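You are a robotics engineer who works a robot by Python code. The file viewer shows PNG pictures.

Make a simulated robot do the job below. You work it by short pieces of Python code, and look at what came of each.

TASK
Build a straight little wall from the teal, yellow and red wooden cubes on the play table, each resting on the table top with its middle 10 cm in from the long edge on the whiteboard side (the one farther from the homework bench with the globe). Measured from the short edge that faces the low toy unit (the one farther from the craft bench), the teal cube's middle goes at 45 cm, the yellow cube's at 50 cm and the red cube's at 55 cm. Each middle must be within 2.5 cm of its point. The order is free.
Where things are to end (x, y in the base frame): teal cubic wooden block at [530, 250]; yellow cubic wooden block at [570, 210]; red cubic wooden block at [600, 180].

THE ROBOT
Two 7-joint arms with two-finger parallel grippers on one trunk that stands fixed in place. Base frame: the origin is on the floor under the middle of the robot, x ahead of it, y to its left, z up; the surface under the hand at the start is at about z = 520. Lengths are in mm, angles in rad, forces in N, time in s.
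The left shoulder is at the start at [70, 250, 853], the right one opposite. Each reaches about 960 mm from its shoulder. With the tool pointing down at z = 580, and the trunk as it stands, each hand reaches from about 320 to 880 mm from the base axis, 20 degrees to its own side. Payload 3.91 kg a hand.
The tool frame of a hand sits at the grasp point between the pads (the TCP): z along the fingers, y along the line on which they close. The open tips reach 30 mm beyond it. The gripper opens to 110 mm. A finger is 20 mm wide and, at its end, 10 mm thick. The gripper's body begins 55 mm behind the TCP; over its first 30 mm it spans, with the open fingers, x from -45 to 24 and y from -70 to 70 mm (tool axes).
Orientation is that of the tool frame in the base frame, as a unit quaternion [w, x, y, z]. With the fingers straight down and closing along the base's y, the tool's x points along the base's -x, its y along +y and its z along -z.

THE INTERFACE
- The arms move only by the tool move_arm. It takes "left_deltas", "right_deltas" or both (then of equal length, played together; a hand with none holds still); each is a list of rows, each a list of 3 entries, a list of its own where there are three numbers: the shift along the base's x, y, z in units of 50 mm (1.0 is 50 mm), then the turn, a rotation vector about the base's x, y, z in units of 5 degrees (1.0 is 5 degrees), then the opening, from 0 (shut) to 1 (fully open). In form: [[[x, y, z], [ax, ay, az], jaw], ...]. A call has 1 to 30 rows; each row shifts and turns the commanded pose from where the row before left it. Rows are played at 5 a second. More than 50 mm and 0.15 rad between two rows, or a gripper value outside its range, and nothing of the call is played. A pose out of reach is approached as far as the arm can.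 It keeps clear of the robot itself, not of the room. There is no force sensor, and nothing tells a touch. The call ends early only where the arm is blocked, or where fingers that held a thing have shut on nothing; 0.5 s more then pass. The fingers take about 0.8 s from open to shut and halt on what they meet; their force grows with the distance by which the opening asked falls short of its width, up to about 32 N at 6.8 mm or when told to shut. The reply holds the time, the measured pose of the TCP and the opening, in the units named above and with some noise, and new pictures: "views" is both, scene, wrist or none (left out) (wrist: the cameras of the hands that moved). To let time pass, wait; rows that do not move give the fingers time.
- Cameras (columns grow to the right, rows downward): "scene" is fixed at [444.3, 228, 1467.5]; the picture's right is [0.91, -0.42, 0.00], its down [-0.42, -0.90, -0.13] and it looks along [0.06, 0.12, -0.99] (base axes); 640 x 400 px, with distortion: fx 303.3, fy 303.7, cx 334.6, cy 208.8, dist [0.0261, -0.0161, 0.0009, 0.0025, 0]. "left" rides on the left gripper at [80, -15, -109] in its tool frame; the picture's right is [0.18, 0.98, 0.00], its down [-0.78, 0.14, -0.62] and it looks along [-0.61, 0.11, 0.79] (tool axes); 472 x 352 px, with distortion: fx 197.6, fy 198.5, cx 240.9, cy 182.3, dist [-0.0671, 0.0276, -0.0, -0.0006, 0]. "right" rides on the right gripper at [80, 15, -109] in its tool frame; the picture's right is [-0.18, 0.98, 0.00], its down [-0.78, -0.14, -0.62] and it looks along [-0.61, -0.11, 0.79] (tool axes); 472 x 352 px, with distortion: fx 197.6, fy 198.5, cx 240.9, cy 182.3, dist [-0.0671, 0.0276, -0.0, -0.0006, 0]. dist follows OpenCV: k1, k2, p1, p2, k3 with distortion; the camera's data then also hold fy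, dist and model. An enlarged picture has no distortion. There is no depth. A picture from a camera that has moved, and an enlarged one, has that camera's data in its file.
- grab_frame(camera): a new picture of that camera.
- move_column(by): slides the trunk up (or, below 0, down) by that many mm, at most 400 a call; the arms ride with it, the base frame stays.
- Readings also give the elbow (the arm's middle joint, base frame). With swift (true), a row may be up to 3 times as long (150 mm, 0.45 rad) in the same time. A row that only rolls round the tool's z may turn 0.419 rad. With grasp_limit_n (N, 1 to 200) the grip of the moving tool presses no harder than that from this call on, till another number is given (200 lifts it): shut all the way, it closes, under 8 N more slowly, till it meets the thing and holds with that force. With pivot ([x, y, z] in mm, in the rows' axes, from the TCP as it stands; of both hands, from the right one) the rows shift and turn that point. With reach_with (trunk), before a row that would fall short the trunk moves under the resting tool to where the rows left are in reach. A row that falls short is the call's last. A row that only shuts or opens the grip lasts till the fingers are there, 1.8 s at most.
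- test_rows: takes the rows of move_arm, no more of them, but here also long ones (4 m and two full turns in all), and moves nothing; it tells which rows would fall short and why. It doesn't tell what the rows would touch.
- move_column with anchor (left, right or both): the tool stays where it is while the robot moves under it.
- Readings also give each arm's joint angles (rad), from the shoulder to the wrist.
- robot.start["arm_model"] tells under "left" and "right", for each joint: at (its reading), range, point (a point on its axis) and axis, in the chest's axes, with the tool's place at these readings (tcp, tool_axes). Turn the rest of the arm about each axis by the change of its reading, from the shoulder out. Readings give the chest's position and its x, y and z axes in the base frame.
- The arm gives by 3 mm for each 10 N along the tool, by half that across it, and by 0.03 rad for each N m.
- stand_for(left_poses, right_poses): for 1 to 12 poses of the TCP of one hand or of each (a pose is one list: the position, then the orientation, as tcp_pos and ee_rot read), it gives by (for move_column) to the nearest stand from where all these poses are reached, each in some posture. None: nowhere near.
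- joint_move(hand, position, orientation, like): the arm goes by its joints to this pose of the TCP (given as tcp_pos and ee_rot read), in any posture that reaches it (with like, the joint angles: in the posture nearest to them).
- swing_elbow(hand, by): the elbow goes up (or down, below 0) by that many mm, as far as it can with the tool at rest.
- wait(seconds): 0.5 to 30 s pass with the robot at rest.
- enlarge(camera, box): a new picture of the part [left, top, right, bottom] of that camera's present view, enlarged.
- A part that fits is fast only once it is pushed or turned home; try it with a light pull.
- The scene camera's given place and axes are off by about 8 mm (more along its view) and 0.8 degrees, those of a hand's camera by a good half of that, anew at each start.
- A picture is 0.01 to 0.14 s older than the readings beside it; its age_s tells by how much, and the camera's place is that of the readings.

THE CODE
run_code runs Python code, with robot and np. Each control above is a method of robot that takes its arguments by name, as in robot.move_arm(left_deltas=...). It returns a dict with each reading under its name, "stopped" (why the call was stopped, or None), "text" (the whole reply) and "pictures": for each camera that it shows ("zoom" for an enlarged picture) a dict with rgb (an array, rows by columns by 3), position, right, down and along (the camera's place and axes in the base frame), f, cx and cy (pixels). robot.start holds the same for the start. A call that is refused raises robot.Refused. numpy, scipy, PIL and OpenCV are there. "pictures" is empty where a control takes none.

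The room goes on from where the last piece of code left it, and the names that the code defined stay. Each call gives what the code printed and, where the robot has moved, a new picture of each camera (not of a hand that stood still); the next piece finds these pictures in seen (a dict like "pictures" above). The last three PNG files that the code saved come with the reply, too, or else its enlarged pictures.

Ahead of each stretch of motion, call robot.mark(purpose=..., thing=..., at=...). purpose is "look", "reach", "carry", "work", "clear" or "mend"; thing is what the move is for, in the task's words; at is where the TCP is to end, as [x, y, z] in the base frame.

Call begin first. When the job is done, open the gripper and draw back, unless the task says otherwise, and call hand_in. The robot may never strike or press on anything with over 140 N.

Request:
begin()

```text
The code runs in /workdir/runs/start0.
time_s: 0.0
left_tcp_pos: [322.4, 447.2, 819.9]
left_ee_rot: [-0.001, 0.0, 1.0, 0.0]
left_finger_gap: 110.0
left_joint angles: [-0.998, 1.485, 1.55, 2.285, 1.916, -2.011, 0.707]
left_elbow: [59.2, 652.0, 842.8]
right_tcp_pos: [568.5, 89.2, 846.5]
right_ee_rot: [0.001, 0.001, 1.0, 0.001]
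right_finger_gap: 110.1
right_joint angles: [1.775, 0.049, -1.363, 1.326, -1.419, 1.829, -1.822]
right_elbow: [459.4, -251.3, 937.4]
trunk travel left (down, up): [-288.0, 652.0]
chest position: [-0.6, -2.2, 853.3]
chest axes: [[1.0, 0.0, 0.0005], [0.0, 1.0, 0.0016], [-0.0005, -0.0016, 1.0]]
at 0 s; pictures: scene, right, left
```

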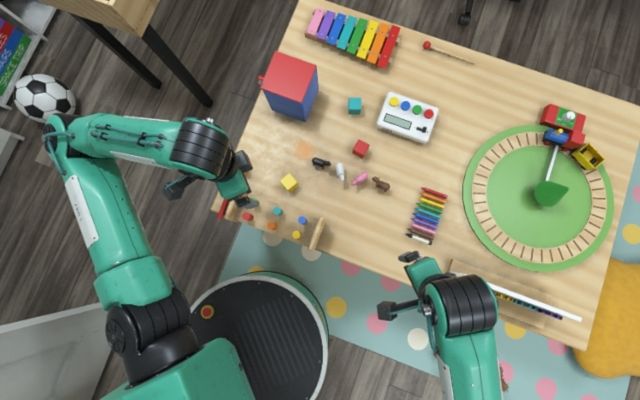

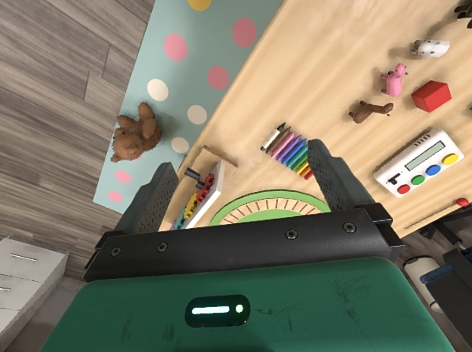

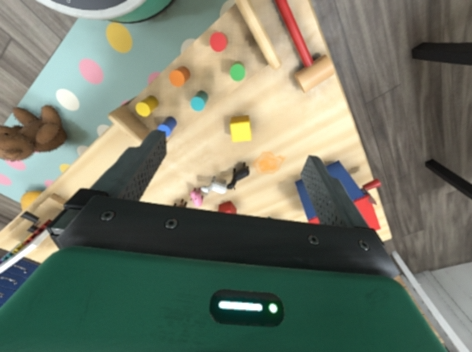

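```python
import cv2
from PIL import Image
S=robot.start
print(S.keys())
for k,p in S['pictures'].items():
    print(k,{a:b for a,b in p.items() if a!='rgb'})
def ray(p,u,v):
    K=np.array([[p['f'],0,p['cx']],[0,p.get('fy',p['f']),p['cy']],[0,0,1.]])
    d=np.array(p.get('dist',[0,0,0,0,0]) if p.get('dist') is not None else [0,0,0,0,0],float)
    x,y=cv2.undistortPoints(np.array([[[u,v]]],float),K,d)[0,0]
    return np.array(p['position'],float),x*np.array(p['right'])+y*np.array(p['down'])+np.array(p['along'])
def onz(p,u,v,z):
    o,d=ray(p,u,v); return o+d*(z-o[2])/d[2]
def proj(p,P):
    K=np.array([[p['f'],0,p['cx']],[0,p.get('fy',p['f']),p['cy']],[0,0,1.]])
    d=np.array(p.get('dist',[0,0,0,0,0]) if p.get('dist') is not None else [0,0,0,0,0],float)
    R=np.array([p['right'],p['down'],p['along']])
    Q=(np.array(P,float).reshape(-1,3)-np.array(p['position']))@R.T
    return cv2.projectPoints(Q,np.zeros(3),np.zeros(3),K,d)[0].reshape(-1,2)
sc=S['pictures']['scene']
for n,uv in dict(teal=(354,104),red=(361,148),yellow=(289,182)).items(): print(n,onz(sc,*uv,550))
for uv in [(211,209),(587,349),(300,0),(640,104)]: print(uv,onz(sc,*uv,520))
print(proj(sc,[[530,250,520],[570,210,520],[600,180,520]]))
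z1=robot.enlarge(camera='scene',box=[250,70,430,210])['pictures']['zoom']
z2=robot.enlarge(camera='scene',box=[200,140,460,320])['pictures']['zoom']
print({a:b for a,b in z1.items() if a!='rgb'},z1['rgb'].shape)
```

```text
dict_keys(['stopped', 'text', 'time_s', 'left_tcp_pos', 'left_ee_rot', 'left_finger_gap', 'left_joint angles', 'left_elbow', 'right_tcp_pos', 'right_ee_rot', 'right_finger_gap', 'right_joint angles', 'right_elbow', 'trunk travel left (down, up)', 'chest position', 'chest axes', 'pictures', 'arm_model'])
scene {'position': array([ 444.3,  228. , 1467.5]), 'right': array([ 0.9058, -0.4238,  0.    ]), 'down': array([-0.42  , -0.8977, -0.1334]), 'along': array([ 0.0565,  0.1208, -0.9911]), 'f': 303.3, 'cx': 334.6, 'cy': 208.8, 'fy': 303.7, 'dist': array([ 0.0261, -0.0161,  0.0009,  0.0025,  0.    ]), 'model': 'radial', 'age_s': 0.043}
right {'position': array([489. , 103. , 955.9]), 'right': array([0.1771, 0.9842, 0.0014]), 'down': array([ 0.7751, -0.1404,  0.6159]), 'along': array([ 0.6064, -0.108 , -0.7877]), 'f': 197.6, 'cx': 240.9, 'cy': 182.3, 'fy': 198.5, 'dist': array([-0.0671,  0.0276, -0.    , -0.0006,  0.    ]), 'model': 'radial', 'age_s': 0.037}
left {'position': array([242.5, 434.1, 929.2]), 'right': array([-1.777e-01,  9.841e-01,  4.000e-04]), 'down': array([0.7751, 0.1397, 0.6161]), 'along': array([ 0.6063,  0.1097, -0.7877]), 'f': 197.6, 'cx': 240.9, 'cy': 182.3, 'fy': 198.5, 'dist': array([-0.0671,  0.0276, -0.    , -0.0006,  0.    ]), 'model': 'radial', 'age_s': 0.021}
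teal [695.3308843  619.15029988 550.        ]
red [652.76728969 478.71326051 550.        ]
yellow [404.30384596 475.15606374 550.        ]
(211, 209) [145.53344558 508.00138634 520.        ]
(587, 349) [ 990.53523436 -342.34787527  520.        ]
(300, 0) [ 696.69803915 1051.92157526  520.        ]
(640, 104) [1543.85137576  235.44773706  520.        ]
[[356.51099454 231.48910501]
 [373.7100893  237.72726325]
 [386.69639371 242.43909014]]
{'position': array([ 444.3,  228. , 1467.5]), 'right': array([ 0.9058, -0.4238,  0.    ]), 'down': array([-0.42  , -0.8977, -0.1334]), 'along': array([ 0.0565,  0.1208, -0.9911]), 'f': 863.9, 'cx': 305.3, 'cy': 393.3, 'age_s': 0.043} (397, 640, 3)
at 0 s; pictures: 002_zoom.png, 003_zoom.png
```

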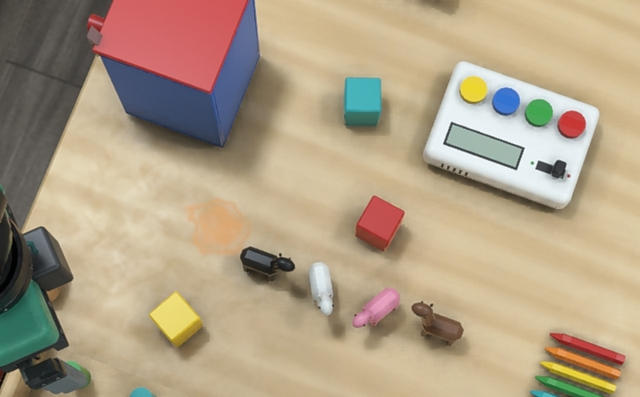

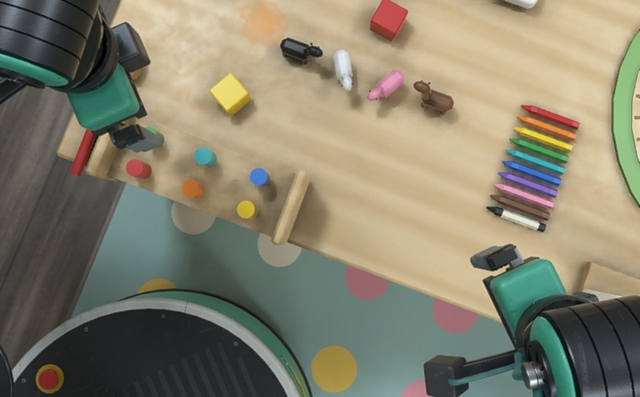

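```python
Z={}
for n,(u,v) in dict(teal=(354,105),red=(361,149),yellow=(289,183)).items():
    Z[n]=robot.enlarge(camera='scene',box=[u-40,v-25,u+40,v+25])['pictures']['zoom']
    print(n,{a:b for a,b in Z[n].items() if a in('f','cx','cy')},Z[n]['rgb'].shape)
```

```text
teal {'f': 2418.9, 'cx': 166.6, 'cy': 1022.8} (397, 640, 3)
red {'f': 2410.6, 'cx': 111.0, 'cy': 672.5} (397, 640, 3)
yellow {'f': 2406.6, 'cx': 682.0, 'cy': 402.8} (397, 640, 3)
at 0 s; pictures: 004_zoom.png, 005_zoom.png, 006_zoom.png
```

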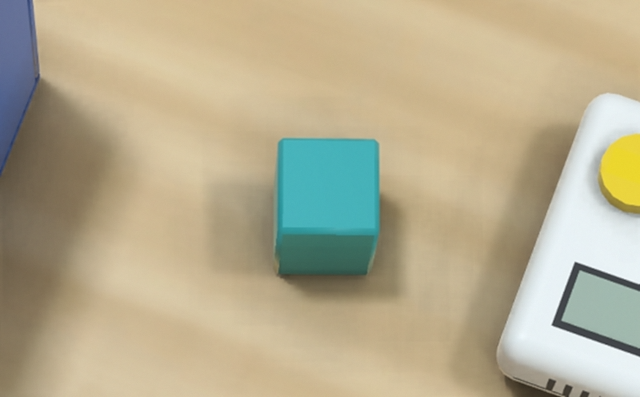

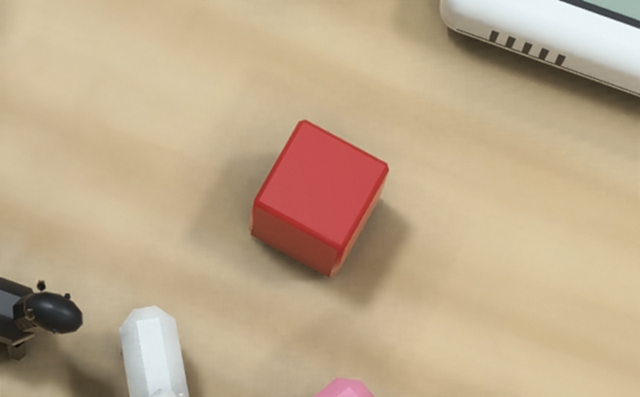

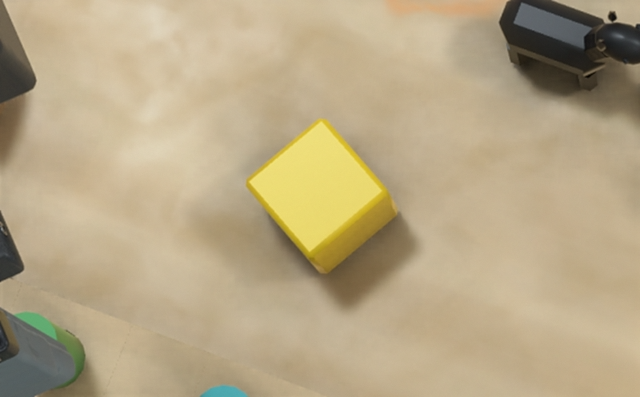

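```python
C=dict(teal=[(277,138),(380,139),(379,235),(275,234)],red=[(302,118),(391,164),(343,253),(252,205)],yellow=[(323,117),(391,193),(311,260),(245,183)])
for n,c in C.items():
    P=np.array([onz(Z[n],*uv,560) for uv in c]); e=np.roll(P,-1,0)-P
    print(n,P.mean(0).round(1),np.linalg.norm(e,axis=1).round(1),(np.degrees(np.arctan2(e[:,1],e[:,0]))%90).round(1))
zl=robot.enlarge(camera='left',box=[200,100,280,160])['pictures']['zoom']
zr=robot.enlarge(camera='right',box=[390,65,470,125])['pictures']['zoom']
zl2=robot.enlarge(camera='left',box=[100,0,380,210])['pictures']['zoom']
```

```text
teal [696. 615. 560.] [41.  40.3 41.2 40.4] [64.3 63.7 64.3 63.5]
red [652.1 477.7 560. ] [39.3 40.8 40.2 40.5] [36.5 36.8 36.2 35.6]
yellow [404.2 473.7 560. ] [40.2 40.1 39.9 39.4] [16.7 15.9 15.7 16.4]
at 0 s; pictures: 007_zoom.png, 008_zoom.png, 009_zoom.png
```

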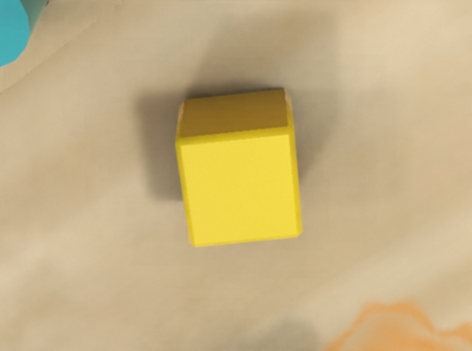

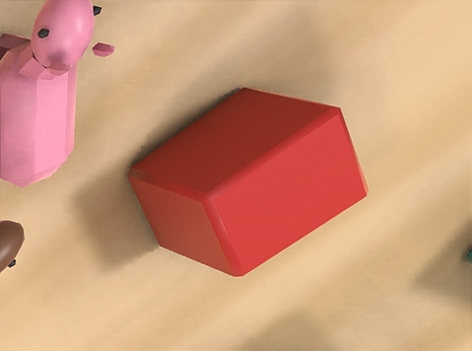

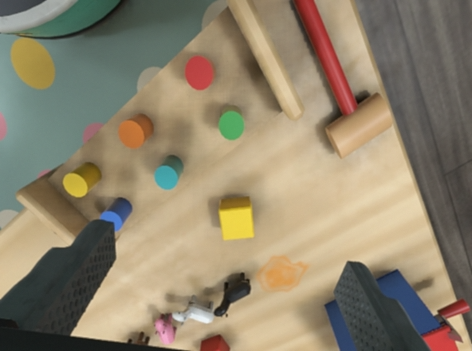

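```python
def tri(*rs):
    A=np.zeros((3,3));b=np.zeros(3)
    for o,d in rs:
        d=d/np.linalg.norm(d);M=np.eye(3)-np.outer(d,d);A+=M;b+=M@o
    X=np.linalg.solve(A,b)
    return X.round(1),[round(float(np.linalg.norm(np.cross(X-o,d/np.linalg.norm(d)))),1) for o,d in rs]
def quad(p,c,z=560):
    P=np.array([onz(p,*uv,z) for uv in c]); e=np.roll(P,-1,0)-P
    print(P.mean(0).round(1),np.linalg.norm(e,axis=1).round(1),(np.degrees(np.arctan2(e[:,1],e[:,0]))%90).round(1)); return P
Py=quad(zl,[(175,137),(295,125),(302,237),(190,247)])
Pr=quad(zr,[(203,196),(340,106),(369,195),(238,279)])
print(tri(ray(zl,*proj(zl,Py.mean(0))[0]),ray(sc,*proj(sc,[404.2,473.7,560])[0])))
print(tri(ray(zr,*proj(zr,Pr.mean(0))[0]),ray(sc,*proj(sc,[652.1,477.7,560])[0])))
for n,uv,z in [('cow',(243,258),550),('cowhead',(292,266),550),('sheep',(319,264),550),('sheephead',(327,315),550),('pigtail',(397,293),550),('pighead',(356,324),550),('horsehead',(415,306),570),('horsetail',(462,333),560),
 ('box bottom',(223,146),520),('box bottom2',(260,56),520),('box bottom3',(128,113),520),('panel',(424,158),540),('panel',(460,62),550),('panel',(565,208),540)]:
    print(n,onz(z1,*uv,z).round())
for z in (600,620,640,660,680): print('boxtop',onz(z1,212,90,z).round())
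for n,uv,z in [('bench end',(303,172),620),('bench end',(279,243),620),('crayon',(488,208),525),('crayon',(545,230),525),('crayon',(520,106),525),('abacus',(587,262),540)]:
    print(n,onz(z2,*uv,z).round())
print(tri(ray(z2,279,241),ray(zl2,22,195)))
print(tri(ray(z2,246,210),ray(zl2,76,184)))
```

```text
[402.2 462.9 560. ] [40.  40.5 39.8 40.3] [16.1 15.4 15.8 15.8]
[657.8 469.3 560. ] [39.3 39.1 39.1 40.2] [34.3 35.7 35.8 36. ]
(array([402.5, 467.3, 564.9]), [5.2, 5.2])
(array([658.2, 479.5, 549.8]), [3.9, 3.9])
cow [498. 504. 550.]
cowhead [543. 473. 550.]
sheep [571. 463. 550.]
sheephead [554. 407. 550.]
pigtail [634. 397. 550.]
pighead [578. 385. 550.]
horsehead [641. 373. 570.]
horsetail [675. 327. 560.]
box bottom [534. 644. 520.]
box bottom2 [619. 726. 520.]
box bottom3 [451. 727. 520.]
panel [731. 526. 540.]
panel [815. 608. 550.]
panel [848. 407. 540.]
boxtop [542. 671. 600.]
boxtop [540. 660. 620.]
boxtop [537. 650. 640.]
boxtop [535. 640. 660.]
boxtop [533. 630. 680.]
bench end [450. 323. 620.]
bench end [385. 255. 620.]
crayon [664. 178. 525.]
crayon [722. 117. 525.]
crayon [771. 288. 525.]
abacus [749.  56. 540.]
(array([383.9, 254.5, 626.8]), [3.5, 3.5])
(array([363.1, 306.8, 628.7]), [3.1, 3.1])
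at 0 s; pictures: none, as the robot has not moved
```

```python
for n,a,b in [('red',(136,168),(199,73)),('orange',(190,189),(131,133)),('teal',(204,156),(166,177)),('blue',(259,177),(111,220)),('green',(152,137),(231,125))]:
    print(n,tri(ray(z2,*a),ray(zl2,*b)),onz(zl2,*b,620).round())
from scipy.spatial.transform import Rotation as Rot
def test(way,start=(322.4,447.2,819.9,0),right=None):
    rows=[];p=np.array(start,float)
    for w in way:
        w=np.array(w,float);d=w-p;p=w
        rows.append([list(d[:3]/50),[0,0,d[3]/5],0.6])
    kw=dict(left_deltas=rows)
    if right is not None: kw['right_deltas']=[[list(np.array(right)/50),[0,0,0],1.]]+[[[0,0,0],[0,0,0],1.]]*(len(rows)-1)
    print(robot.test_rows(**kw)['text'])
way=[(402,463,660,16),(402,463,557,16),(402,463,690,16),(567,213,690,-45),(567,213,557,-45),(567,213,660,-45),(698,606,660,-26),(698,606,557,-26),(698,606,660,-26),(532,248,660,-45),(532,248,557,-45),(532,248,660,-45),(658,470,660,-54),(658,470,557,-54),(658,470,660,-54),(602,177,660,-45),(602,177,557,-45),(602,177,700,-45)]
test(way); test(way,right=(-40,-180,0))
za=robot.enlarge(camera='scene',box=[365,240,510,345])['pictures']['zoom']
zb=robot.enlarge(camera='scene',box=[150,110,340,260])['pictures']['zoom']
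```

```text
red (array([260.5, 411. , 637.3]), [4.0, 4.0]) [258. 407. 620.]
orange (array([310.6, 359.3, 633.3]), [3.7, 3.7]) [311. 353. 620.]
teal (array([342.5, 389.6, 629.2]), [4.5, 4.5]) [343. 385. 620.]
blue (array([394.3, 336.8, 627.2]), [4.0, 4.0]) [395. 331. 620.]
green (array([291.7, 441.1, 622.8]), [4.5, 4.5]) [289. 438. 620.]
left hand would fall short: row 5, 8, 9, 16, 17, 18 (row 5: joint 1, 2 at its end (1 is at the shoulder); short by 12.0 mm and 0.0 rad; the last pose is in reach with the trunk moved by -150.0 mm; with reach_with the robot looks for a place from which the rows are in reach)
left hand would fall short: row 5, 8, 9, 16, 17, 18 (row 5: joint 1, 2 at its end (1 is at the shoulder); short by 12.0 mm and 0.0 rad; the last pose is in reach with the trunk moved by -150.0 mm; with reach_with the robot looks for a place from which the rows are in reach)
at 0 s; pictures: scene, 012_zoom.png, 013_zoom.png
```

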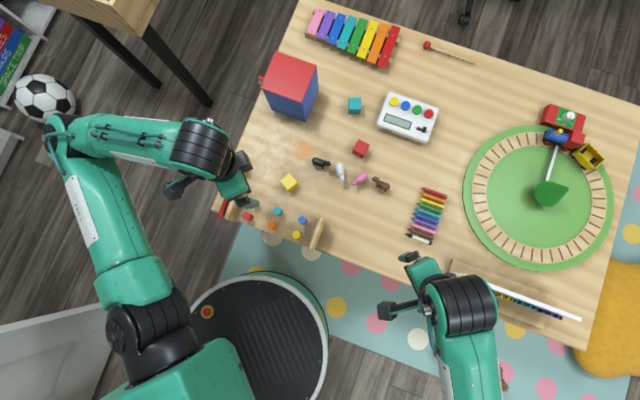

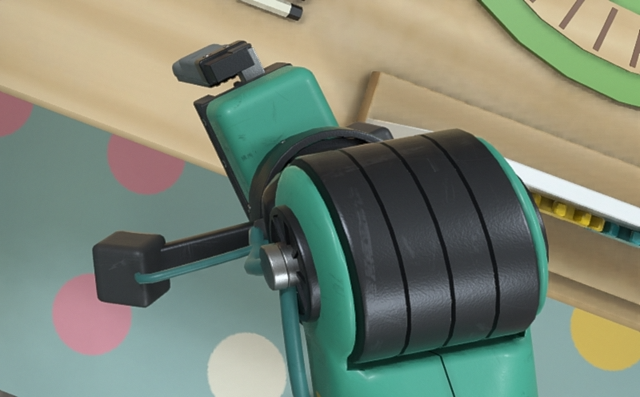

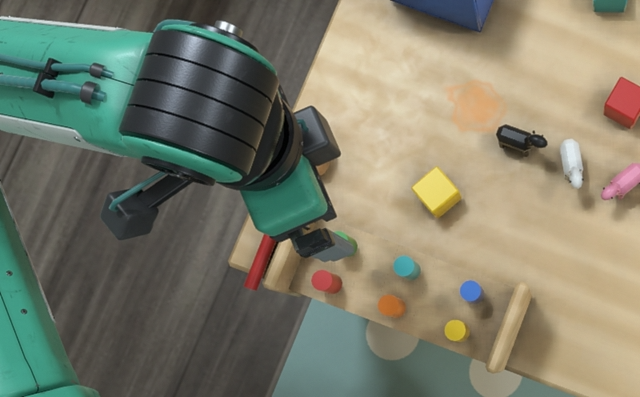

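```python
import json
print(S['arm_model']['left'])
def Q(yaw):
    r=Rot.from_euler('z',yaw,degrees=True)*Rot.from_quat([0,1,0,0]);x,y,z,w=r.as_quat();return [w,x,y,z]
poses=[[*w[:3],*Q(w[3])] for w in way if w[2]<600]+[[*w[:3],*Q(w[3])] for w in (way[0],way[3],way[6],way[-1])]
print(robot.stand_for(left_poses=[[float(a) for a in p] for p in poses])['text'])
for uv in [(93,246),(97,303),(145,308),(165,236),(120,231)]: print(onz(za,*uv,965).round())
```

```text
{'at': [-0.9978, 1.48562, 1.55003, 2.28394, 1.91724, -2.00992, 0.70668], 'range': [[-1.15192, 2.96706], [-0.40143, 2.56563], [-2.56563, 2.56563], [0.03491, 2.51327], [-2.86234, 2.86234], [-2.00713, 2.00713], [-3.00197, 3.00197]], 'point': [[70.5, 175.8, -0.5], [70.5, 251.4, -0.7], [61.9, 370.9, -6.4], [58.9, 651.6, -9.3], [150.4, 598.3, 47.3], [323.6, 450.6, 154.4], [323.6, 450.5, 99.4]], 'axis': [[0.0, -1.0, 0.0016], [0.5417, -0.0013, -0.8406], [0.0715, -0.9963, 0.0476], [0.5242, -0.0031, -0.8516], [-0.6885, 0.5869, -0.426], [-0.6494, -0.7605, 0.0018], [0.0004, 0.002, 1.0]], 'slides': [False, False, False, False, False, False, False], 'tcp': [323.6, 450.2, -35.6], 'tool_axes': [[-1.0, 0.0001, 0.0004], [0.0001, 1.0, -0.002], [-0.0004, -0.002, -1.0]]}
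by: None
[469. 121. 965.]
[460.  99. 965.]
[477.  89. 965.]
[498. 111. 965.]
[482. 121. 965.]
at 0 s; pictures: scene
```

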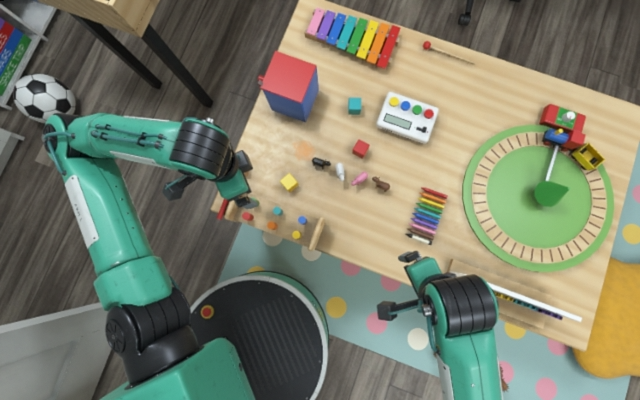

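```python
for p in poses:
    print(np.round(p,2),robot.stand_for(left_poses=[[float(a) for a in p]])['text'])
from scipy.optimize import least_squares
def fk(q,h='left',chest=(-0.6,-2.2,853.3),pts=False):
    M=S['arm_model'][h];R=np.eye(3);t=np.zeros(3);out=[]
    for i in range(7):
        a=np.array(M['axis'][i]);p=np.array(M['point'][i]);out.append(R@p+t+chest)
        Ri=Rot.from_rotvec(a/np.linalg.norm(a)*(q[i]-M['at'][i])).as_matrix()
        t=t+R@(p-Ri@p);R=R@Ri
    P=R@np.array(M['tcp'])+t+chest;A=R@np.array(M['tool_axes']).T
    return (P,A,out) if pts else (P,A)
def RY(yaw): return (Rot.from_euler('z',yaw,degrees=True)*Rot.from_quat([0,1,0,0])).as_matrix()
def ik(w,q0,h='left',dz=0,wt=0.3):
    rg=np.array(S['arm_model'][h]['range']);q0=np.clip(q0,rg[:,0]+.03,rg[:,1]-.03)
    ch=(-0.6,-2.2,853.3+dz)
    def f(q):
        P,A=fk(q,h,ch);return np.r_[P-np.array(w[:3]),300*Rot.from_matrix(A@RY(w[3]).T).as_rotvec(),wt*(q-q0)]
    r=least_squares(f,q0,bounds=(rg[:,0]+.02,rg[:,1]-.02));return r.x,np.linalg.norm(r.fun[:6]),fk(r.x,h,ch,True)[2][3]
q=np.array(S['arm_model']['left']['at'])
for w in way:
    q,e,el=ik(w,q);print(w,q.round(2),round(e,1),el.round())
print(S['arm_model']['right'])
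```

```text
[ 4.02e+02  4.63e+02  5.57e+02  0.00e+00 -1.40e-01  9.90e-01  0.00e+00] by: 0.0
[5.67e+02 2.13e+02 5.57e+02 0.00e+00 3.80e-01 9.20e-01 0.00e+00] by: 0.0
[6.98e+02 6.06e+02 5.57e+02 0.00e+00 2.20e-01 9.70e-01 0.00e+00] by: -100.0
[5.32e+02 2.48e+02 5.57e+02 0.00e+00 3.80e-01 9.20e-01 0.00e+00] by: 0.0
[6.58e+02 4.70e+02 5.57e+02 0.00e+00 4.50e-01 8.90e-01 0.00e+00] by: -100.0
[6.02e+02 1.77e+02 5.57e+02 0.00e+00 3.80e-01 9.20e-01 0.00e+00] by: 0.0
[ 4.02e+02  4.63e+02  6.60e+02  0.00e+00 -1.40e-01  9.90e-01  0.00e+00] by: 0.0
[5.67e+02 2.13e+02 6.90e+02 0.00e+00 3.80e-01 9.20e-01 0.00e+00] by: 0.0
[6.98e+02 6.06e+02 6.60e+02 0.00e+00 2.20e-01 9.70e-01 0.00e+00] by: 0.0
[6.02e+02 1.77e+02 7.00e+02 0.00e+00 3.80e-01 9.20e-01 0.00e+00] by: 200.0
(402, 463, 660, 16) [-1.13  1.55  1.13  2.17  1.56 -1.58  0.86] 0.0 [ 82. 649. 848.]
(402, 463, 557, 16) [-1.13  1.6   0.81  2.13  1.41 -1.3   0.88] 0.0 [ 98. 649. 850.]
(402, 463, 690, 16) [-0.93  1.55  1.02  2.17  1.61 -1.65  0.86] 0.0 [ 83. 649. 849.]
(567, 213, 690, -45) [-1.13  2.42  1.06  1.84  1.84 -1.3   0.21] 0.0 [355. 502. 975.]
(567, 213, 557, -45) [-1.13  2.55  0.69  1.85  1.81 -0.88  0.22] 17.1 [383. 463. 982.]
(567, 213, 660, -45) [-0.99  2.54  0.77  1.84  1.96 -1.06  0.15] 0.0 [ 360.  466. 1025.]
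(698, 606, 660, -26) [-1.13  2.48  0.24  0.82  2.61 -1.19 -0.76] 0.0 [367. 491. 970.]
(698, 606, 557, -26) [-1.13  2.54 -0.    1.04  2.83 -0.87 -0.82] 38.9 [377. 476. 974.]
(698, 606, 660, -26) [-1.12  2.55  0.08  0.82  2.79 -1.16 -0.83] 0.0 [377. 473. 979.]
(532, 248, 660, -45) [-0.82  2.55  0.54  1.96  2.04 -0.91  0.09] 0.0 [ 328.  466. 1070.]
(532, 248, 557, -45) [-1.06  2.55  0.56  1.92  1.81 -0.8   0.22] 0.0 [ 373.  465. 1001.]
(532, 248, 660, -45) [-0.87  2.48  0.63  1.96  1.96 -0.99  0.14] 0.0 [ 328.  486. 1047.]
(658, 470, 660, -54) [-1.05  2.3   0.66  1.34  2.05 -1.2  -0.69] 0.0 [317. 539. 977.]
(658, 470, 557, -54) [-1.13  2.46  0.38  1.3   2.29 -0.89 -0.8 ] 0.0 [362. 497. 969.]
(658, 470, 660, -54) [-0.93  2.44  0.36  1.34  2.31 -1.05 -0.8 ] 0.0 [ 331.  501. 1022.]
(602, 177, 660, -45) [-1.13  2.55  0.96  1.74  1.89 -1.17  0.18] 10.9 [383. 460. 986.]
(602, 177, 557, -45) [-1.13  2.55  0.74  1.81  1.83 -0.88  0.2 ] 53.3 [383. 463. 983.]
(602, 177, 700, -45) [-1.13  2.55  1.06  1.7   1.91 -1.28  0.18] 0.2 [383. 459. 988.]
{'at': [1.77552, 0.04835, -1.36293, 1.32645, -1.41948, 1.82876, -1.82265], 'range': [[-1.15192, 2.96706], [-0.40143, 2.56563], [-2.56563, 2.56563], [0.03491, 2.51327], [-2.86234, 2.86234], [-2.00713, 2.00713], [-3.00197, 3.00197]], 'point': [[70.5, -173.0, 0.0], [70.5, -248.6, 0.1], [187.8, -254.4, 24.4], [461.8, -248.3, 85.4], [509.3, -143.0, 118.2], [569.9, 92.7, 181.8], [569.9, 92.6, 126.8]], 'axis': [[0.0, -1.0, 0.0016], [0.2028, -0.0016, -0.9792], [0.9781, -0.0481, 0.2026], [-0.2082, -0.2045, 0.9565], [0.241, 0.937, 0.2528], [-0.9685, 0.249, 0.0001], [-0.0006, -0.0022, -1.0]], 'slides': [False, False, False, False, False, False, False], 'tcp': [569.8, 92.3, -8.2], 'tool_axes': [[-1.0, -0.0001, 0.0006], [-0.0001, 1.0, -0.0022], [-0.0006, -0.0022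, -1.0]]}
at 0 s; pictures: scene
```

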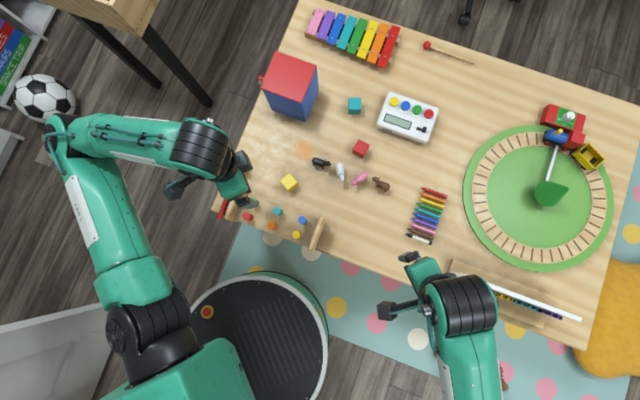

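```python
for dz in (80,110,140,170):
    print('dz',dz)
    test([(w[0],w[1],w[2]+dz,w[3]) for w in way],right=(-50,-170,0))
for dz in (-110,-150):
    q=np.array(S['arm_model']['left']['at'])
    for w in way:
        q,e,el=ik(w,q,dz=dz);print(w,q.round(2),round(e,1),el.round())
    print()
q=np.array([1.7,1.4,-1.5,2.17,1.6,-1.6,0.86])
for w in way:
    q,e,el=ik(w,q);print(w,q.round(2),round(e,1),el.round())
```

```text
dz 80
left hand would fall short: row 17 (row 17: joint 1, 2 at its end (1 is at the shoulder); short by 25.0 mm and 0.0 rad; the last pose is in reach with the trunk moved by -50.0 mm; with reach_with the robot looks for a place from which the rows are in reach)
dz 110
every row is in reach
dz 140
every row is in reach
dz 170
every row is in reach
(402, 463, 660, 16) [-1.12  1.59  1.43  2.13  1.75 -1.83  0.88] 0.0 [ 97. 649. 752.]
(402, 463, 557, 16) [-1.13  1.55  1.15  2.17  1.57 -1.59  0.86] 0.0 [ 82. 649. 739.]
(402, 463, 690, 16) [-0.94  1.62  1.32  2.1   1.8  -1.89  0.89] 0.0 [104. 648. 761.]
(567, 213, 690, -45) [-1.13  2.38  1.34  1.78  1.89 -1.59  0.2 ] 0.0 [347. 511. 867.]
(567, 213, 557, -45) [-1.13  2.44  1.    1.84  1.83 -1.23  0.21] 0.0 [360. 496. 866.]
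(567, 213, 660, -45) [-0.99  2.43  1.07  1.8   1.97 -1.4   0.16] 0.0 [337. 498. 906.]
(698, 606, 660, -26) [-1.13  2.33  0.86  0.76  2.05 -1.54 -0.62] 0.0 [336. 528. 852.]
(698, 606, 557, -26) [-1.13  2.45  0.32  0.82  2.52 -1.22 -0.73] 0.0 [361. 499. 858.]
(698, 606, 660, -26) [-1.    2.48  0.31  0.76  2.52 -1.4  -0.74] 0.0 [349. 490. 898.]
(532, 248, 660, -45) [-0.61  2.55  0.56  1.92  2.24 -1.09 -0.03] 0.0 [ 277.  465. 1009.]
(532, 248, 557, -45) [-0.8   2.55  0.54  1.96  2.05 -0.92  0.08] 0.0 [324. 466. 963.]
(532, 248, 660, -45) [-0.64  2.51  0.62  1.92  2.2  -1.14  0.  ] 0.0 [280. 478. 995.]
(658, 470, 660, -54) [-0.85  2.36  0.59  1.3   2.17 -1.35 -0.75] 0.0 [299. 525. 922.]
(658, 470, 557, -54) [-0.99  2.34  0.57  1.34  2.12 -1.16 -0.72] 0.0 [319. 529. 884.]
(658, 470, 660, -54) [-0.85  2.36  0.59  1.3   2.17 -1.35 -0.75] 0.0 [299. 525. 922.]
(602, 177, 660, -45) [-1.04  2.55  1.1   1.67  1.99 -1.39  0.14] 0.0 [369. 459. 907.]
(602, 177, 557, -45) [-1.13  2.55  0.98  1.73  1.89 -1.19  0.18] 8.8 [383. 460. 877.]
(602, 177, 700, -45) [-1.01  2.55  1.15  1.63  2.02 -1.47  0.13] 0.0 [363. 459. 917.]

(402, 463, 660, 16) [-1.07  1.63  1.48  2.09  1.81 -1.91  0.9 ] 0.0 [108. 647. 721.]
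(402, 463, 557, 16) [-1.13  1.56  1.27  2.16  1.64 -1.69  0.86] 0.0 [ 85. 649. 702.]
(402, 463, 690, 16) [-0.94  1.66  1.42  2.06  1.86 -1.97  0.9 ] 0.0 [116. 646. 732.]
(567, 213, 690, -45) [-1.13  2.39  1.44  1.73  1.91 -1.69  0.2 ] 0.0 [348. 508. 830.]
(567, 213, 557, -45) [-1.13  2.4   1.11  1.83  1.84 -1.34  0.21] 0.0 [353. 505. 825.]
(567, 213, 660, -45) [-1.    2.41  1.18  1.77  1.98 -1.51  0.16] 0.0 [335. 502. 865.]
(698, 606, 660, -26) [-1.13  2.34  0.99  0.7   1.95 -1.64 -0.63] 0.0 [338. 524. 816.]
(698, 606, 557, -26) [-1.13  2.37  0.6   0.81  2.26 -1.36 -0.65] 0.0 [343. 520. 812.]
(698, 606, 660, -26) [-1.02  2.42  0.6   0.7   2.26 -1.54 -0.69] 0.0 [341. 505. 848.]
(532, 248, 660, -45) [-0.62  2.48  0.69  1.89  2.21 -1.25 -0.  ] 0.0 [269. 487. 956.]
(532, 248, 557, -45) [-0.77  2.49  0.62  1.96  2.07 -1.04  0.08] 0.0 [307. 483. 925.]
(532, 248, 660, -45) [-0.62  2.47  0.7   1.89  2.21 -1.25  0.  ] 0.0 [270. 488. 955.]
(658, 470, 660, -54) [-0.82  2.35  0.65  1.26  2.15 -1.44 -0.75] 0.0 [294. 525. 887.]
(658, 470, 557, -54) [-0.95  2.32  0.63  1.33  2.1  -1.26 -0.71] 0.0 [308. 534. 852.]
(658, 470, 660, -54) [-0.82  2.35  0.66  1.26  2.15 -1.44 -0.75] 0.0 [294. 525. 887.]
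(602, 177, 660, -45) [-1.01  2.55  1.15  1.63  2.02 -1.47  0.13] 0.0 [363. 459. 877.]
(602, 177, 557, -45) [-1.13  2.54  1.07  1.7   1.91 -1.3   0.18] 0.0 [382. 461. 838.]
(602, 177, 700, -45) [-1.    2.55  1.23  1.59  2.03 -1.57  0.13] 0.0 [361. 458. 881.]

(402, 463, 660, 16) [ 1.6   1.59 -1.6   2.17  1.57 -1.57  0.86] 0.0 [ 82. 649. 852.]
(402, 463, 557, 16) [ 1.44  1.55 -1.75  2.13  1.4  -1.31  0.88] 0.0 [ 97. 649. 845.]
(402, 463, 690, 16) [ 1.64  1.59 -1.55  2.17  1.62 -1.64  0.86] 0.0 [ 83. 649. 853.]
(567, 213, 690, -45) [ 1.61  0.8  -1.55  1.84  1.61 -1.61  0.26] 0.0 [363. 522. 864.]
(567, 213, 557, -45) [ 1.43  0.78 -1.65  1.8   1.42 -1.42  0.25] 0.0 [364. 517. 807.]
(567, 213, 660, -45) [ 1.57  0.8  -1.57  1.84  1.57 -1.57  0.26] 0.0 [363. 522. 851.]
(698, 606, 660, -26) [ 1.57  0.91 -1.57  0.82  1.57 -1.57 -0.54] 0.0 [331. 553. 851.]
(698, 606, 557, -26) [ 1.41  0.88 -1.58  0.76  1.59 -1.4  -0.57] 0.0 [338. 543. 808.]
(698, 606, 660, -26) [ 1.57  0.91 -1.57  0.82  1.57 -1.57 -0.54] 0.0 [331. 553. 851.]
(532, 248, 660, -45) [ 1.57  0.92 -1.57  1.96  1.56 -1.57  0.25] 0.0 [327. 557. 851.]
(532, 248, 557, -45) [ 1.41  0.91 -1.66  1.92  1.4  -1.41  0.25] 0.0 [329. 552. 809.]
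(532, 248, 660, -45) [ 1.57  0.92 -1.57  1.96  1.56 -1.57  0.25] 0.0 [327. 557. 851.]
(658, 470, 660, -54) [ 1.57  1.   -1.57  1.34  1.57 -1.57 -0.6 ] 0.0 [303. 575. 851.]
(658, 470, 557, -54) [ 1.42  0.98 -1.61  1.3   1.53 -1.39 -0.61] 0.0 [308. 569. 815.]
(658, 470, 660, -54) [ 1.57  1.   -1.57  1.34  1.57 -1.57 -0.6 ] 0.0 [303. 575. 851.]
(602, 177, 660, -45) [ 1.56  0.68 -1.57  1.71  1.56 -1.57  0.24] 0.0 [394. 484. 850.]
(602, 177, 557, -45) [ 1.43  0.66 -1.64  1.67  1.44 -1.43  0.24] 0.0 [394. 479. 803.]
(602, 177, 700, -45) [ 1.62  0.67 -1.54  1.7   1.61 -1.63  0.24] 0.0 [395. 483. 868.]
at 0 s; pictures: scene
```

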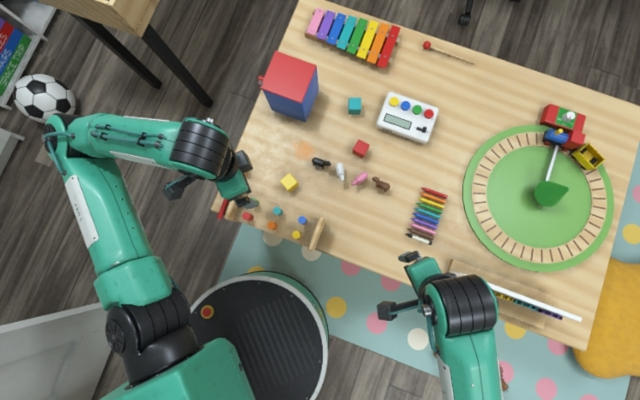

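```python
q0=np.array(S['arm_model']['left']['at'])
q1,e,_=ik((402,463,680,16),np.array([1.68,1.57,-1.5,2.17,1.65,-1.65,0.86]))
path=np.array([fk(q0+(q1-q0)*t)[0] for t in np.linspace(0,1,9)]);print(q1.round(2),path.round())
assert path[:,2].min()>670
robot.mark(purpose='reach',thing='yellow cube',at=[402,463,557])
r=robot.joint_move(hand='left',position=[402,463,680],orientation=[float(a) for a in Q(16)],like=[float(a) for a in q1])
print(r['text'])
```

```text
[ 1.62  1.59 -1.56  2.17  1.6  -1.62  0.86] [[323. 448. 818.]
 [340. 442. 800.]
 [356. 436. 784.]
 [370. 433. 769.]
 [382. 433. 753.]
 [391. 437. 737.]
 [397. 445. 720.]
 [400. 454. 701.]
 [402. 463. 680.]]
time_s: 6.5
left_tcp_pos: [402.3, 462.2, 680.9]
left_ee_rot: [0.001, -0.137, 0.991, 0.001]
left_finger_gap: 110.0
left_joint angles: [0.581, 1.604, -0.543, 2.171, 1.614, -1.587, 0.859]
left_elbow: [82.8, 645.2, 860.2]
right_tcp_pos: [568.8, 89.3, 846.5]
right_ee_rot: [0.001, 0.001, 1.0, 0.001]
right_finger_gap: 110.1
right_joint angles: [1.78, 0.049, -1.365, 1.325, -1.415, 1.827, -1.824]
right_elbow: [459.4, -251.3, 937.4]
trunk travel left (down, up): [-286.0, 654.0]
chest position: [-0.8, -2.3, 851.2]
chest axes: [[1.0, 0.0, 0.0004], [0.0, 1.0, 0.0016], [-0.0004, -0.0016, 1.0]]
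at 7 s; pictures: scene, left
```

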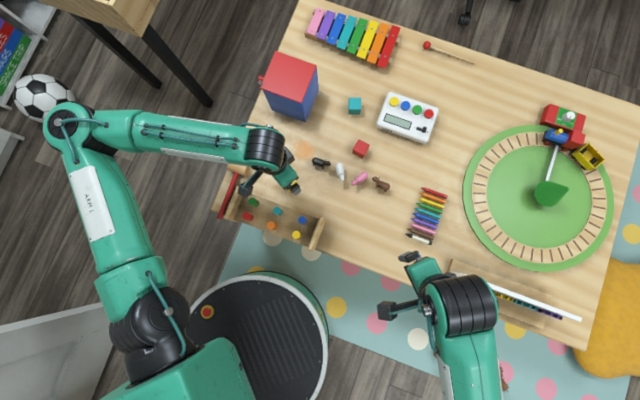

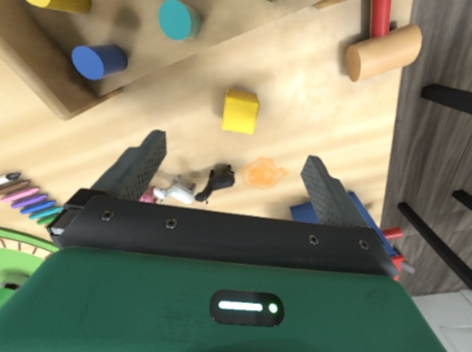

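```python
L1=seen['left']
test(way[1:],start=(402,463,680,16),right=(-50,-170,0))
test(way[1:],start=(402,463,680,16))
zy=robot.enlarge(camera='left',box=[195,78,285,146])['pictures']['zoom']
print(tri(ray(L1,174,19),ray(zl2,166,177)),tri(ray(L1,87,62),ray(zl2,111,220)))
```

```text
every row is in reach
left hand would fall short: row 15, 16, 17 (row 15: the arm would meet the other arm; short by 18.0 mm and 0.017 rad; the last pose is in reach with the trunk moved by -150.0 mm; with reach_with the robot looks for a place from which the rows are in reach)
(array([342.2, 384.4, 622. ]), [0.7, 0.7]) (array([393.8, 332.4, 624.1]), [0.7, 0.7])
at 7 s; pictures: scene, 037_zoom.png
```

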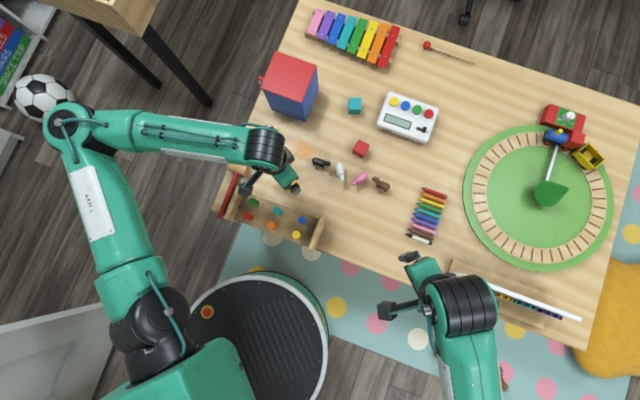

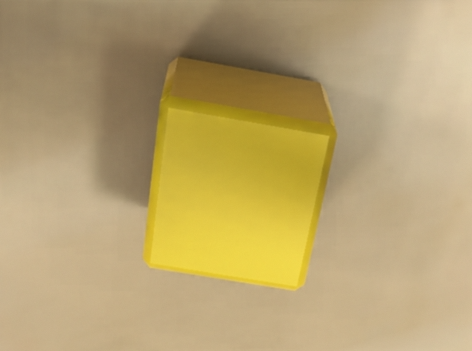

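```python
P=quad(zy,[(160,96),(339,125),(304,292),(142,266)],559)
P2=quad(zy,[(169,108),(329,136),(297,287),(150,262)],560)
print(tri(ray(zy,*proj(zy,P.mean(0))[0]),ray(zl,*proj(zl,Py.mean(0))[0])))
print(onz(zy,178,58,520),onz(zy,321,83,520))
A=RY(16)
for n,X in dict(tealpeg=(342,384,622),bluepeg=(394,332,624),green=(289,438,620),red=(258,407,630)).items(): print(n,(A.T@(np.array(X)-[402,463,557])).round())
for uv in [(102,96),(200,51),(310,4)]:
    for z in (570,590): 
        X=onz(L1,*uv,z);print('plate edge',X.round(),(A.T@(X-[402,463,557])).round())
print('board', tri(ray(L1,64,115),ray(z2,303,174)))
```

```text
[403.  462.3 559. ] [40.1 40.3 40.3 39.6] [17.3 17.1 16.4 16.9]
[403.2 462.4 560. ] [36.  36.4 36.4 36. ] [16.5 16.7 15.8 16.2]
(array([404.7, 463.2, 554. ]), [0.2, 0.2])
[389.74692059 439.48927893 520.        ] [379.16004503 474.57497911 520.        ]
tealpeg [ 79. -59. -65.]
bluepeg [  44. -124.  -67.]
green [116.   7. -63.]
red [154. -14. -73.]
plate edge [444. 316. 570.] [   0. -153.  -13.]
plate edge [433. 326. 590.] [   8. -140.  -33.]
plate edge [359. 399. 570.] [ 59. -50. -13.]
plate edge [357. 401. 590.] [ 60. -47. -33.]
plate edge [286. 472. 570.] [109.  40. -13.]
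plate edge [290. 468. 590.] [107.  35. -33.]
board (array([446.5, 318. , 627.6]), [2.8, 2.8])
at 7 s; pictures: none, as the robot has not moved
```

```python
def cur(r):
    w,x,y,z=r['left_ee_rot'];A=Rot.from_quat([x,y,z,w]).as_matrix()
    return np.r_[r['left_tcp_pos'],np.degrees(np.arctan2(A[1,1],A[0,1]))-90]
def ss(t): t=np.clip(t,0,1);return t*t*(3-2*t)
def plan(a,b,via=(),jaw=(0,0),n=None,rad=50,jw=(0,1),yw=(0,1),step=42):
    pts=[np.array(a[:3],float)]+[np.array(v,float) for v in via]+[np.array(b[:3],float)]
    D=[pts[0]]
    for i in range(1,len(pts)-1):
        u=pts[i-1]-pts[i];v=pts[i+1]-pts[i];lu=np.linalg.norm(u);lv=np.linalg.norm(v)
        p0=pts[i]+u/lu*min(rad,lu*(.5 if i>1 else .95));p2=pts[i]+v/lv*min(rad,lv*(.5 if i<len(pts)-2 else .95))
        D+=[(1-t)**2*p0+2*t*(1-t)*pts[i]+t*t*p2 for t in np.linspace(0,1,15)]
    D=np.array(D+[pts[-1]]);s=np.r_[0,np.cumsum(np.linalg.norm(np.diff(D,axis=0),axis=1))]
    n=n or max(4,int(np.ceil(1.5*s[-1]/step)))
    f=ss(np.arange(n+1)/n);X=np.array([np.interp(f*s[-1],s,D[:,k]) for k in range(3)]).T
    Y=a[3]+(b[3]-a[3])*np.clip((np.arange(n+1)/n-yw[0])/(yw[1]-yw[0]),0,1)
    J=jaw[0]+(jaw[1]-jaw[0])*np.clip((np.arange(n+1)/n-jw[0])/(jw[1]-jw[0]),0,1)
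    rows=[[[float(c) for c in (X[i+1]-X[i])/50],[0,0,float(Y[i+1]-Y[i])/5],float(J[i+1])] for i in range(n)]
    return rows,np.c_[X,Y,J]
def show(r): print(r['stopped'],cur(r).round(1),r['left_finger_gap'],r['left_ee_rot'],r['left_joint angles'],r['right_tcp_pos'])
HOLD=lambda j:[[0,0,0],[0,0,0],j]
robot.mark(purpose='reach',thing='yellow cube',at=[403,462,556])
rows,T=plan((402,463,680,16),(403,462.5,556,16.4),jaw=(1,.66),jw=(0,.5),n=7)
r=robot.move_arm(left_deltas=rows+[HOLD(0.)],grasp_limit_n=20,views='wrist');show(r)
```

```text
None [403.8 461.4 557.1  16.4] 39.5 [-0.001, -0.143, 0.99, 0.001] [0.414, 1.531, -0.7, 2.129, 1.384, -1.351, 0.887] [568.7, 89.2, 846.6]
at 10 s; pictures: scene, left
```

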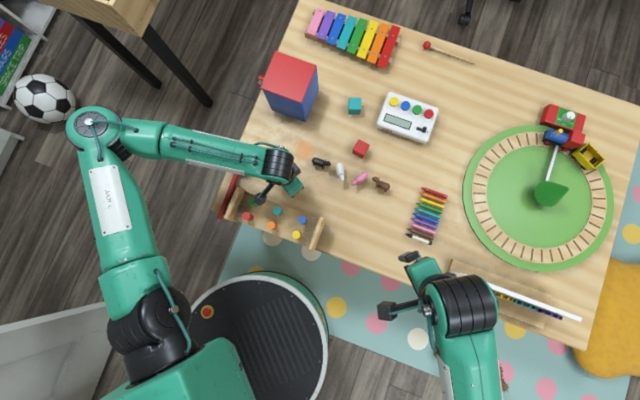

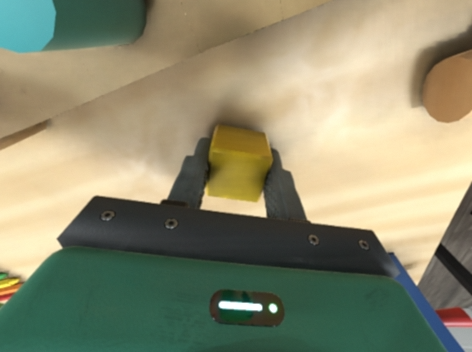

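```python
TG=dict(teal=(532,248.3),yellow=(567.3,212.8),red=(602.5,177.4))
a=(403,462.5,556,16.4);b=(*TG['yellow'],556,-45.2)
rows,T=plan(a,b,via=[(403,462.5,700),(*TG['yellow'],700)],rad=85,yw=(.25,.75));print(T.round())
n=len(rows);f=ss(np.arange(n+1)/10)
rr=[[[float(c) for c in (f[i+1]-f[i])*np.array([-50,-170,0])/50],[0,0,0],1.] for i in range(n)]
t=robot.test_rows(left_deltas=rows,right_deltas=rr)['text'];print(t);assert 'every row' in t
robot.mark(purpose='carry',thing='yellow cube',at=list(b[:3]))
r=robot.move_arm(left_deltas=rows,right_deltas=rr,views='both');show(r)
```

```text
[[403. 462. 556.  16.   0.]
 [403. 462. 560.  16.   0.]
 [403. 462. 572.  16.   0.]
 [403. 462. 591.  16.   0.]
 [403. 462. 616.  16.   0.]
 [405. 460. 645.  15.   0.]
 [413. 447. 675.   8.   0.]
 [430. 421. 695.   2.   0.]
 [451. 389. 700.  -5.   0.]
 [474. 355. 700. -11.   0.]
 [496. 320. 700. -18.   0.]
 [519. 286. 700. -24.   0.]
 [540. 254. 695. -31.   0.]
 [557. 228. 675. -37.   0.]
 [565. 216. 645. -44.   0.]
 [567. 213. 616. -45.   0.]
 [567. 213. 591. -45.   0.]
 [567. 213. 572. -45.   0.]
 [567. 213. 560. -45.   0.]
 [567. 213. 556. -45.   0.]]
every row is in reach
stopped in row 10 (left hand): the held thing left the tool; the commanded pose is now the measured one [487.  337.3 699.1 -14.7] 1.8 [-0.001, 0.128, 0.992, 0.001] [1.117, 1.11, -0.915, 2.072, 1.511, -1.88, 0.632] [520.5, -78.2, 846.3]
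at 13 s; pictures: scene, right, left
```

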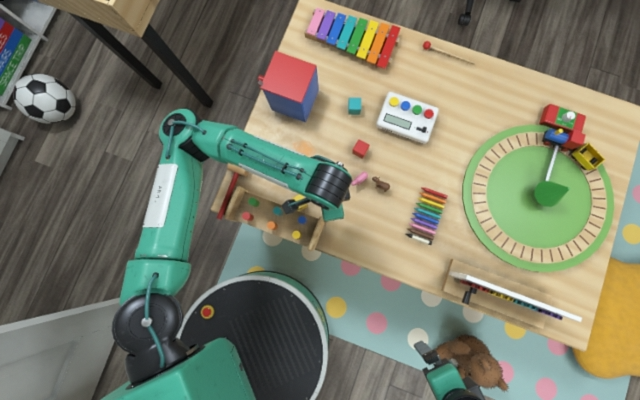

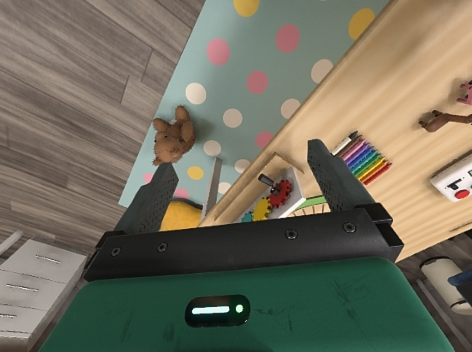

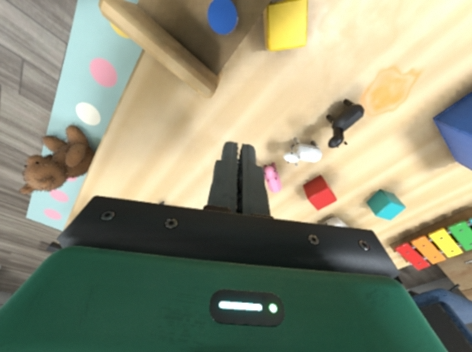

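```python
import os
print(r['text']);print(sorted(os.listdir('.'))[-14:])
L2=seen['left']
zy2=robot.enlarge(camera='left',box=[190,0,330,105])['pictures']['zoom']
zs2=robot.enlarge(camera='scene',box=[255,175,351,235])['pictures']['zoom']
zf=robot.enlarge(camera='left',box=[180,130,300,220])['pictures']['zoom']
```

```text
time_s: 13.2
left_tcp_pos: [487.0, 337.3, 699.1]
left_ee_rot: [-0.001, 0.128, 0.992, 0.001]
left_finger_gap: 1.8
left_joint angles: [1.117, 1.11, -0.915, 2.072, 1.511, -1.88, 0.632]
left_elbow: [248.6, 601.8, 780.1]
right_tcp_pos: [520.5, -78.2, 846.3]
right_ee_rot: [0.001, 0.001, 1.0, 0.001]
right_finger_gap: 110.1
right_joint angles: [1.857, 0.494, -1.44, 1.777, -1.264, 1.775, -1.812]
right_elbow: [413.8, -422.2, 956.6]
left joints allow a turn about the tool's z of: [3.491, -2.269]
right joints allow a turn about the tool's z of: [5.411, -1.222]
trunk travel left (down, up): [-287.0, 653.0]
chest position: [-1.1, -3.5, 852.0]
chest axes: [[1.0, -0.0002, -0.0001], [0.0002, 1.0, 0.0026], [0.0001, -0.0026, 1.0]]
stopped in row 10 (left hand): the held thing left the tool; the commanded pose is now the measured one
['.link', '.mark', '.new', '.shown', 'now.json', 'pics', 'printed.txt']
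at 13 s; pictures: 044_zoom.png, 045_zoom.png, 046_zoom.png
```

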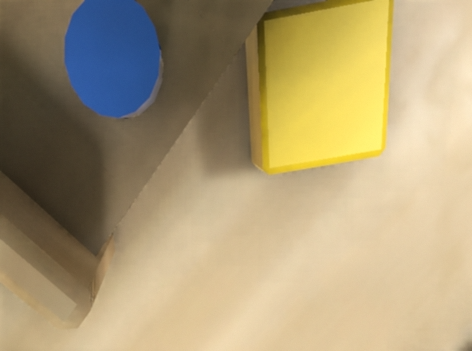

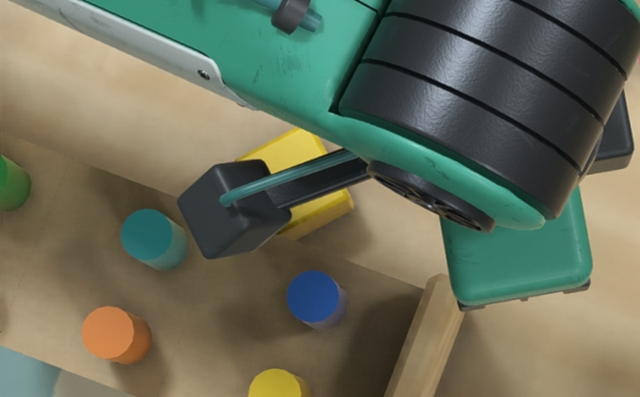

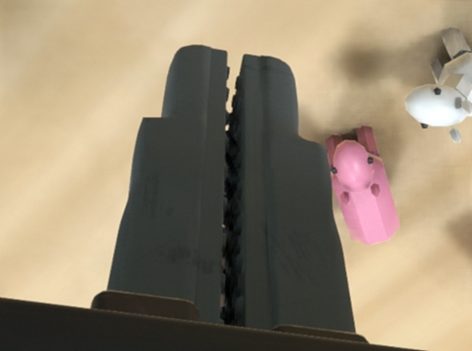

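```python
print(sorted(os.listdir('pics'))[-12:])
print(tri(ray(zy2,393,-10),ray(zs2,236,160)),tri(ray(zy2,386,154),ray(zs2,303,127)))
for z in (560,580,600,620,640):
    quad(zy2,[(257,14),(395,-14),(386,154),(262,176)],z)
    print('  scene',[onz(zs2,*uv,z).round() for uv in [(303,127),(236,160),(354,206),(297,240),(349,189),(322,141)]])
zy3=robot.enlarge(camera='left',box=[240,0,330,68])['pictures']['zoom']
zs3=robot.enlarge(camera='scene',box=[275,185,331,220])['pictures']['zoom']
```

```text
['043_left.json', '043_left.png', '043_right.json', '043_right.png', '043_scene.json', '043_scene.png', '044_zoom.json', '044_zoom.png', '045_zoom.json', '045_zoom.png', '046_zoom.json', '046_zoom.png']
(array([372.8, 454.1, 400.2]), [4.4, 4.4]) (array([422.4, 427.8, 520. ]), [4.5, 4.5])
[403.8 391.4 560. ] [39.7 39.9 40.4 39.8] [4.2 3.9 4.1 2.8]
  scene [array([421., 423., 560.]), array([387., 422., 560.]), array([427., 380., 560.]), array([397., 376., 560.]), array([428., 388., 560.]), array([426., 413., 560.])]
[403.9 387.6 580. ] [36.5 36.7 37.2 36.6] [4.2 3.9 4.1 2.8]
  scene [array([421., 419., 580.]), array([388., 418., 580.]), array([427., 376., 580.]), array([398., 373., 580.]), array([429., 384., 580.]), array([427., 409., 580.])]
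[404.1 383.7 600. ] [33.3 33.5 33.9 33.4] [4.2 3.9 4.1 2.8]
  scene [array([422., 414., 600.]), array([389., 413., 600.]), array([428., 373., 600.]), array([399., 370., 600.]), array([429., 381., 600.]), array([427., 405., 600.])]
[404.2 379.8 620. ] [30.1 30.2 30.7 30.2] [4.2 3.9 4.1 2.8]
  scene [array([422., 410., 620.]), array([391., 409., 620.]), array([428., 370., 620.]), array([400., 367., 620.]), array([429., 377., 620.]), array([427., 401., 620.])]
[404.4 376.  640. ] [26.9 27.  27.4 27. ] [4.2 3.9 4.1 2.8]
  scene [array([423., 406., 640.]), array([392., 405., 640.]), array([429., 366., 640.]), array([401., 363., 640.]), array([430., 374., 640.]), array([428., 397., 640.])]
at 13 s; pictures: 047_zoom.png, 048_zoom.png
```

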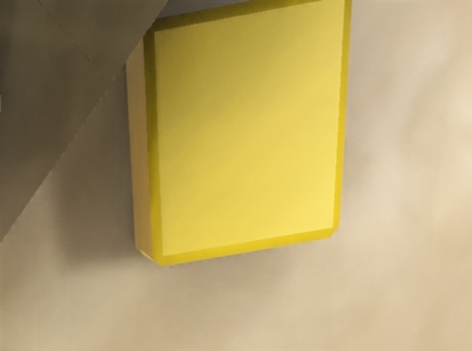

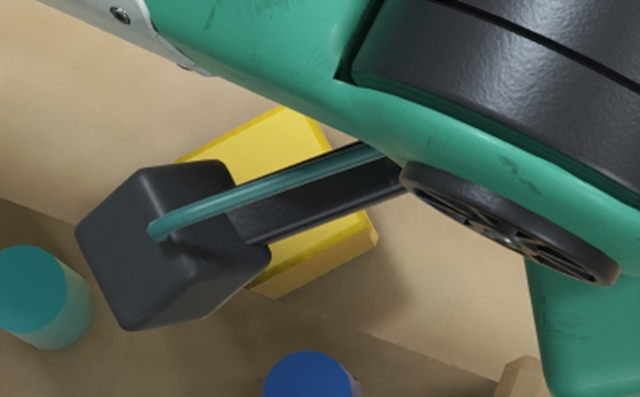

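```python
fs=sorted(f for f in os.listdir('pics') if 'left' in f);print(fs)
def load(n):
    p=json.load(open(f'pics/{n}.json'));p['rgb']=np.array(Image.open(f'pics/{n}.png').convert('RGB'));return p
G=load([f for f in fs if f.endswith('png')][-2][:-4]);print({a:b for a,b in G.items() if a!='rgb'})
def up(p,name,k=3,box=None,gam=0.7):
    im=p['rgb']
    if box: im=im[box[1]:box[3],box[0]:box[2]]
    im=(255*(im/255.)**gam).astype(np.uint8)
    Image.fromarray(cv2.resize(im,None,fx=k,fy=k,interpolation=cv2.INTER_CUBIC)).save(name)
up(G,'a.png',3,(0,0,472,240));up(L1,'b.png',3,(0,0,472,200));up(L2,'c.png',4,(80,0,380,200))
```

```text
['000_left.json', '000_left.png', '001_left.json', '001_left.png', '014_left.json', '014_left.png', '016_left.json', '016_left.png', '027_left.json', '027_left.png', '032_left.json', '032_left.png', '034_left.json', '034_left.png', '038_left.json', '038_left.png', '039_left.json', '039_left.png', '040_left.json', '040_left.png', '042_left.json', '042_left.png', '043_left.json', '043_left.png']
{'position': [405.6, 343.5, 808.6], 'right': [0.0765, 0.997, 0.0025], 'down': [0.7859, -0.0618, 0.6152], 'along': [0.6136, -0.0451, -0.7884], 'f': 197.6, 'cx': 240.9, 'cy': 182.3, 'fy': 198.5, 'dist': [-0.0671, 0.0276, -0.0, -0.0006, 0], 'model': 'radial', 'age_s': 0.025}
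at 13 s; pictures: a.png, b.png, c.png
```

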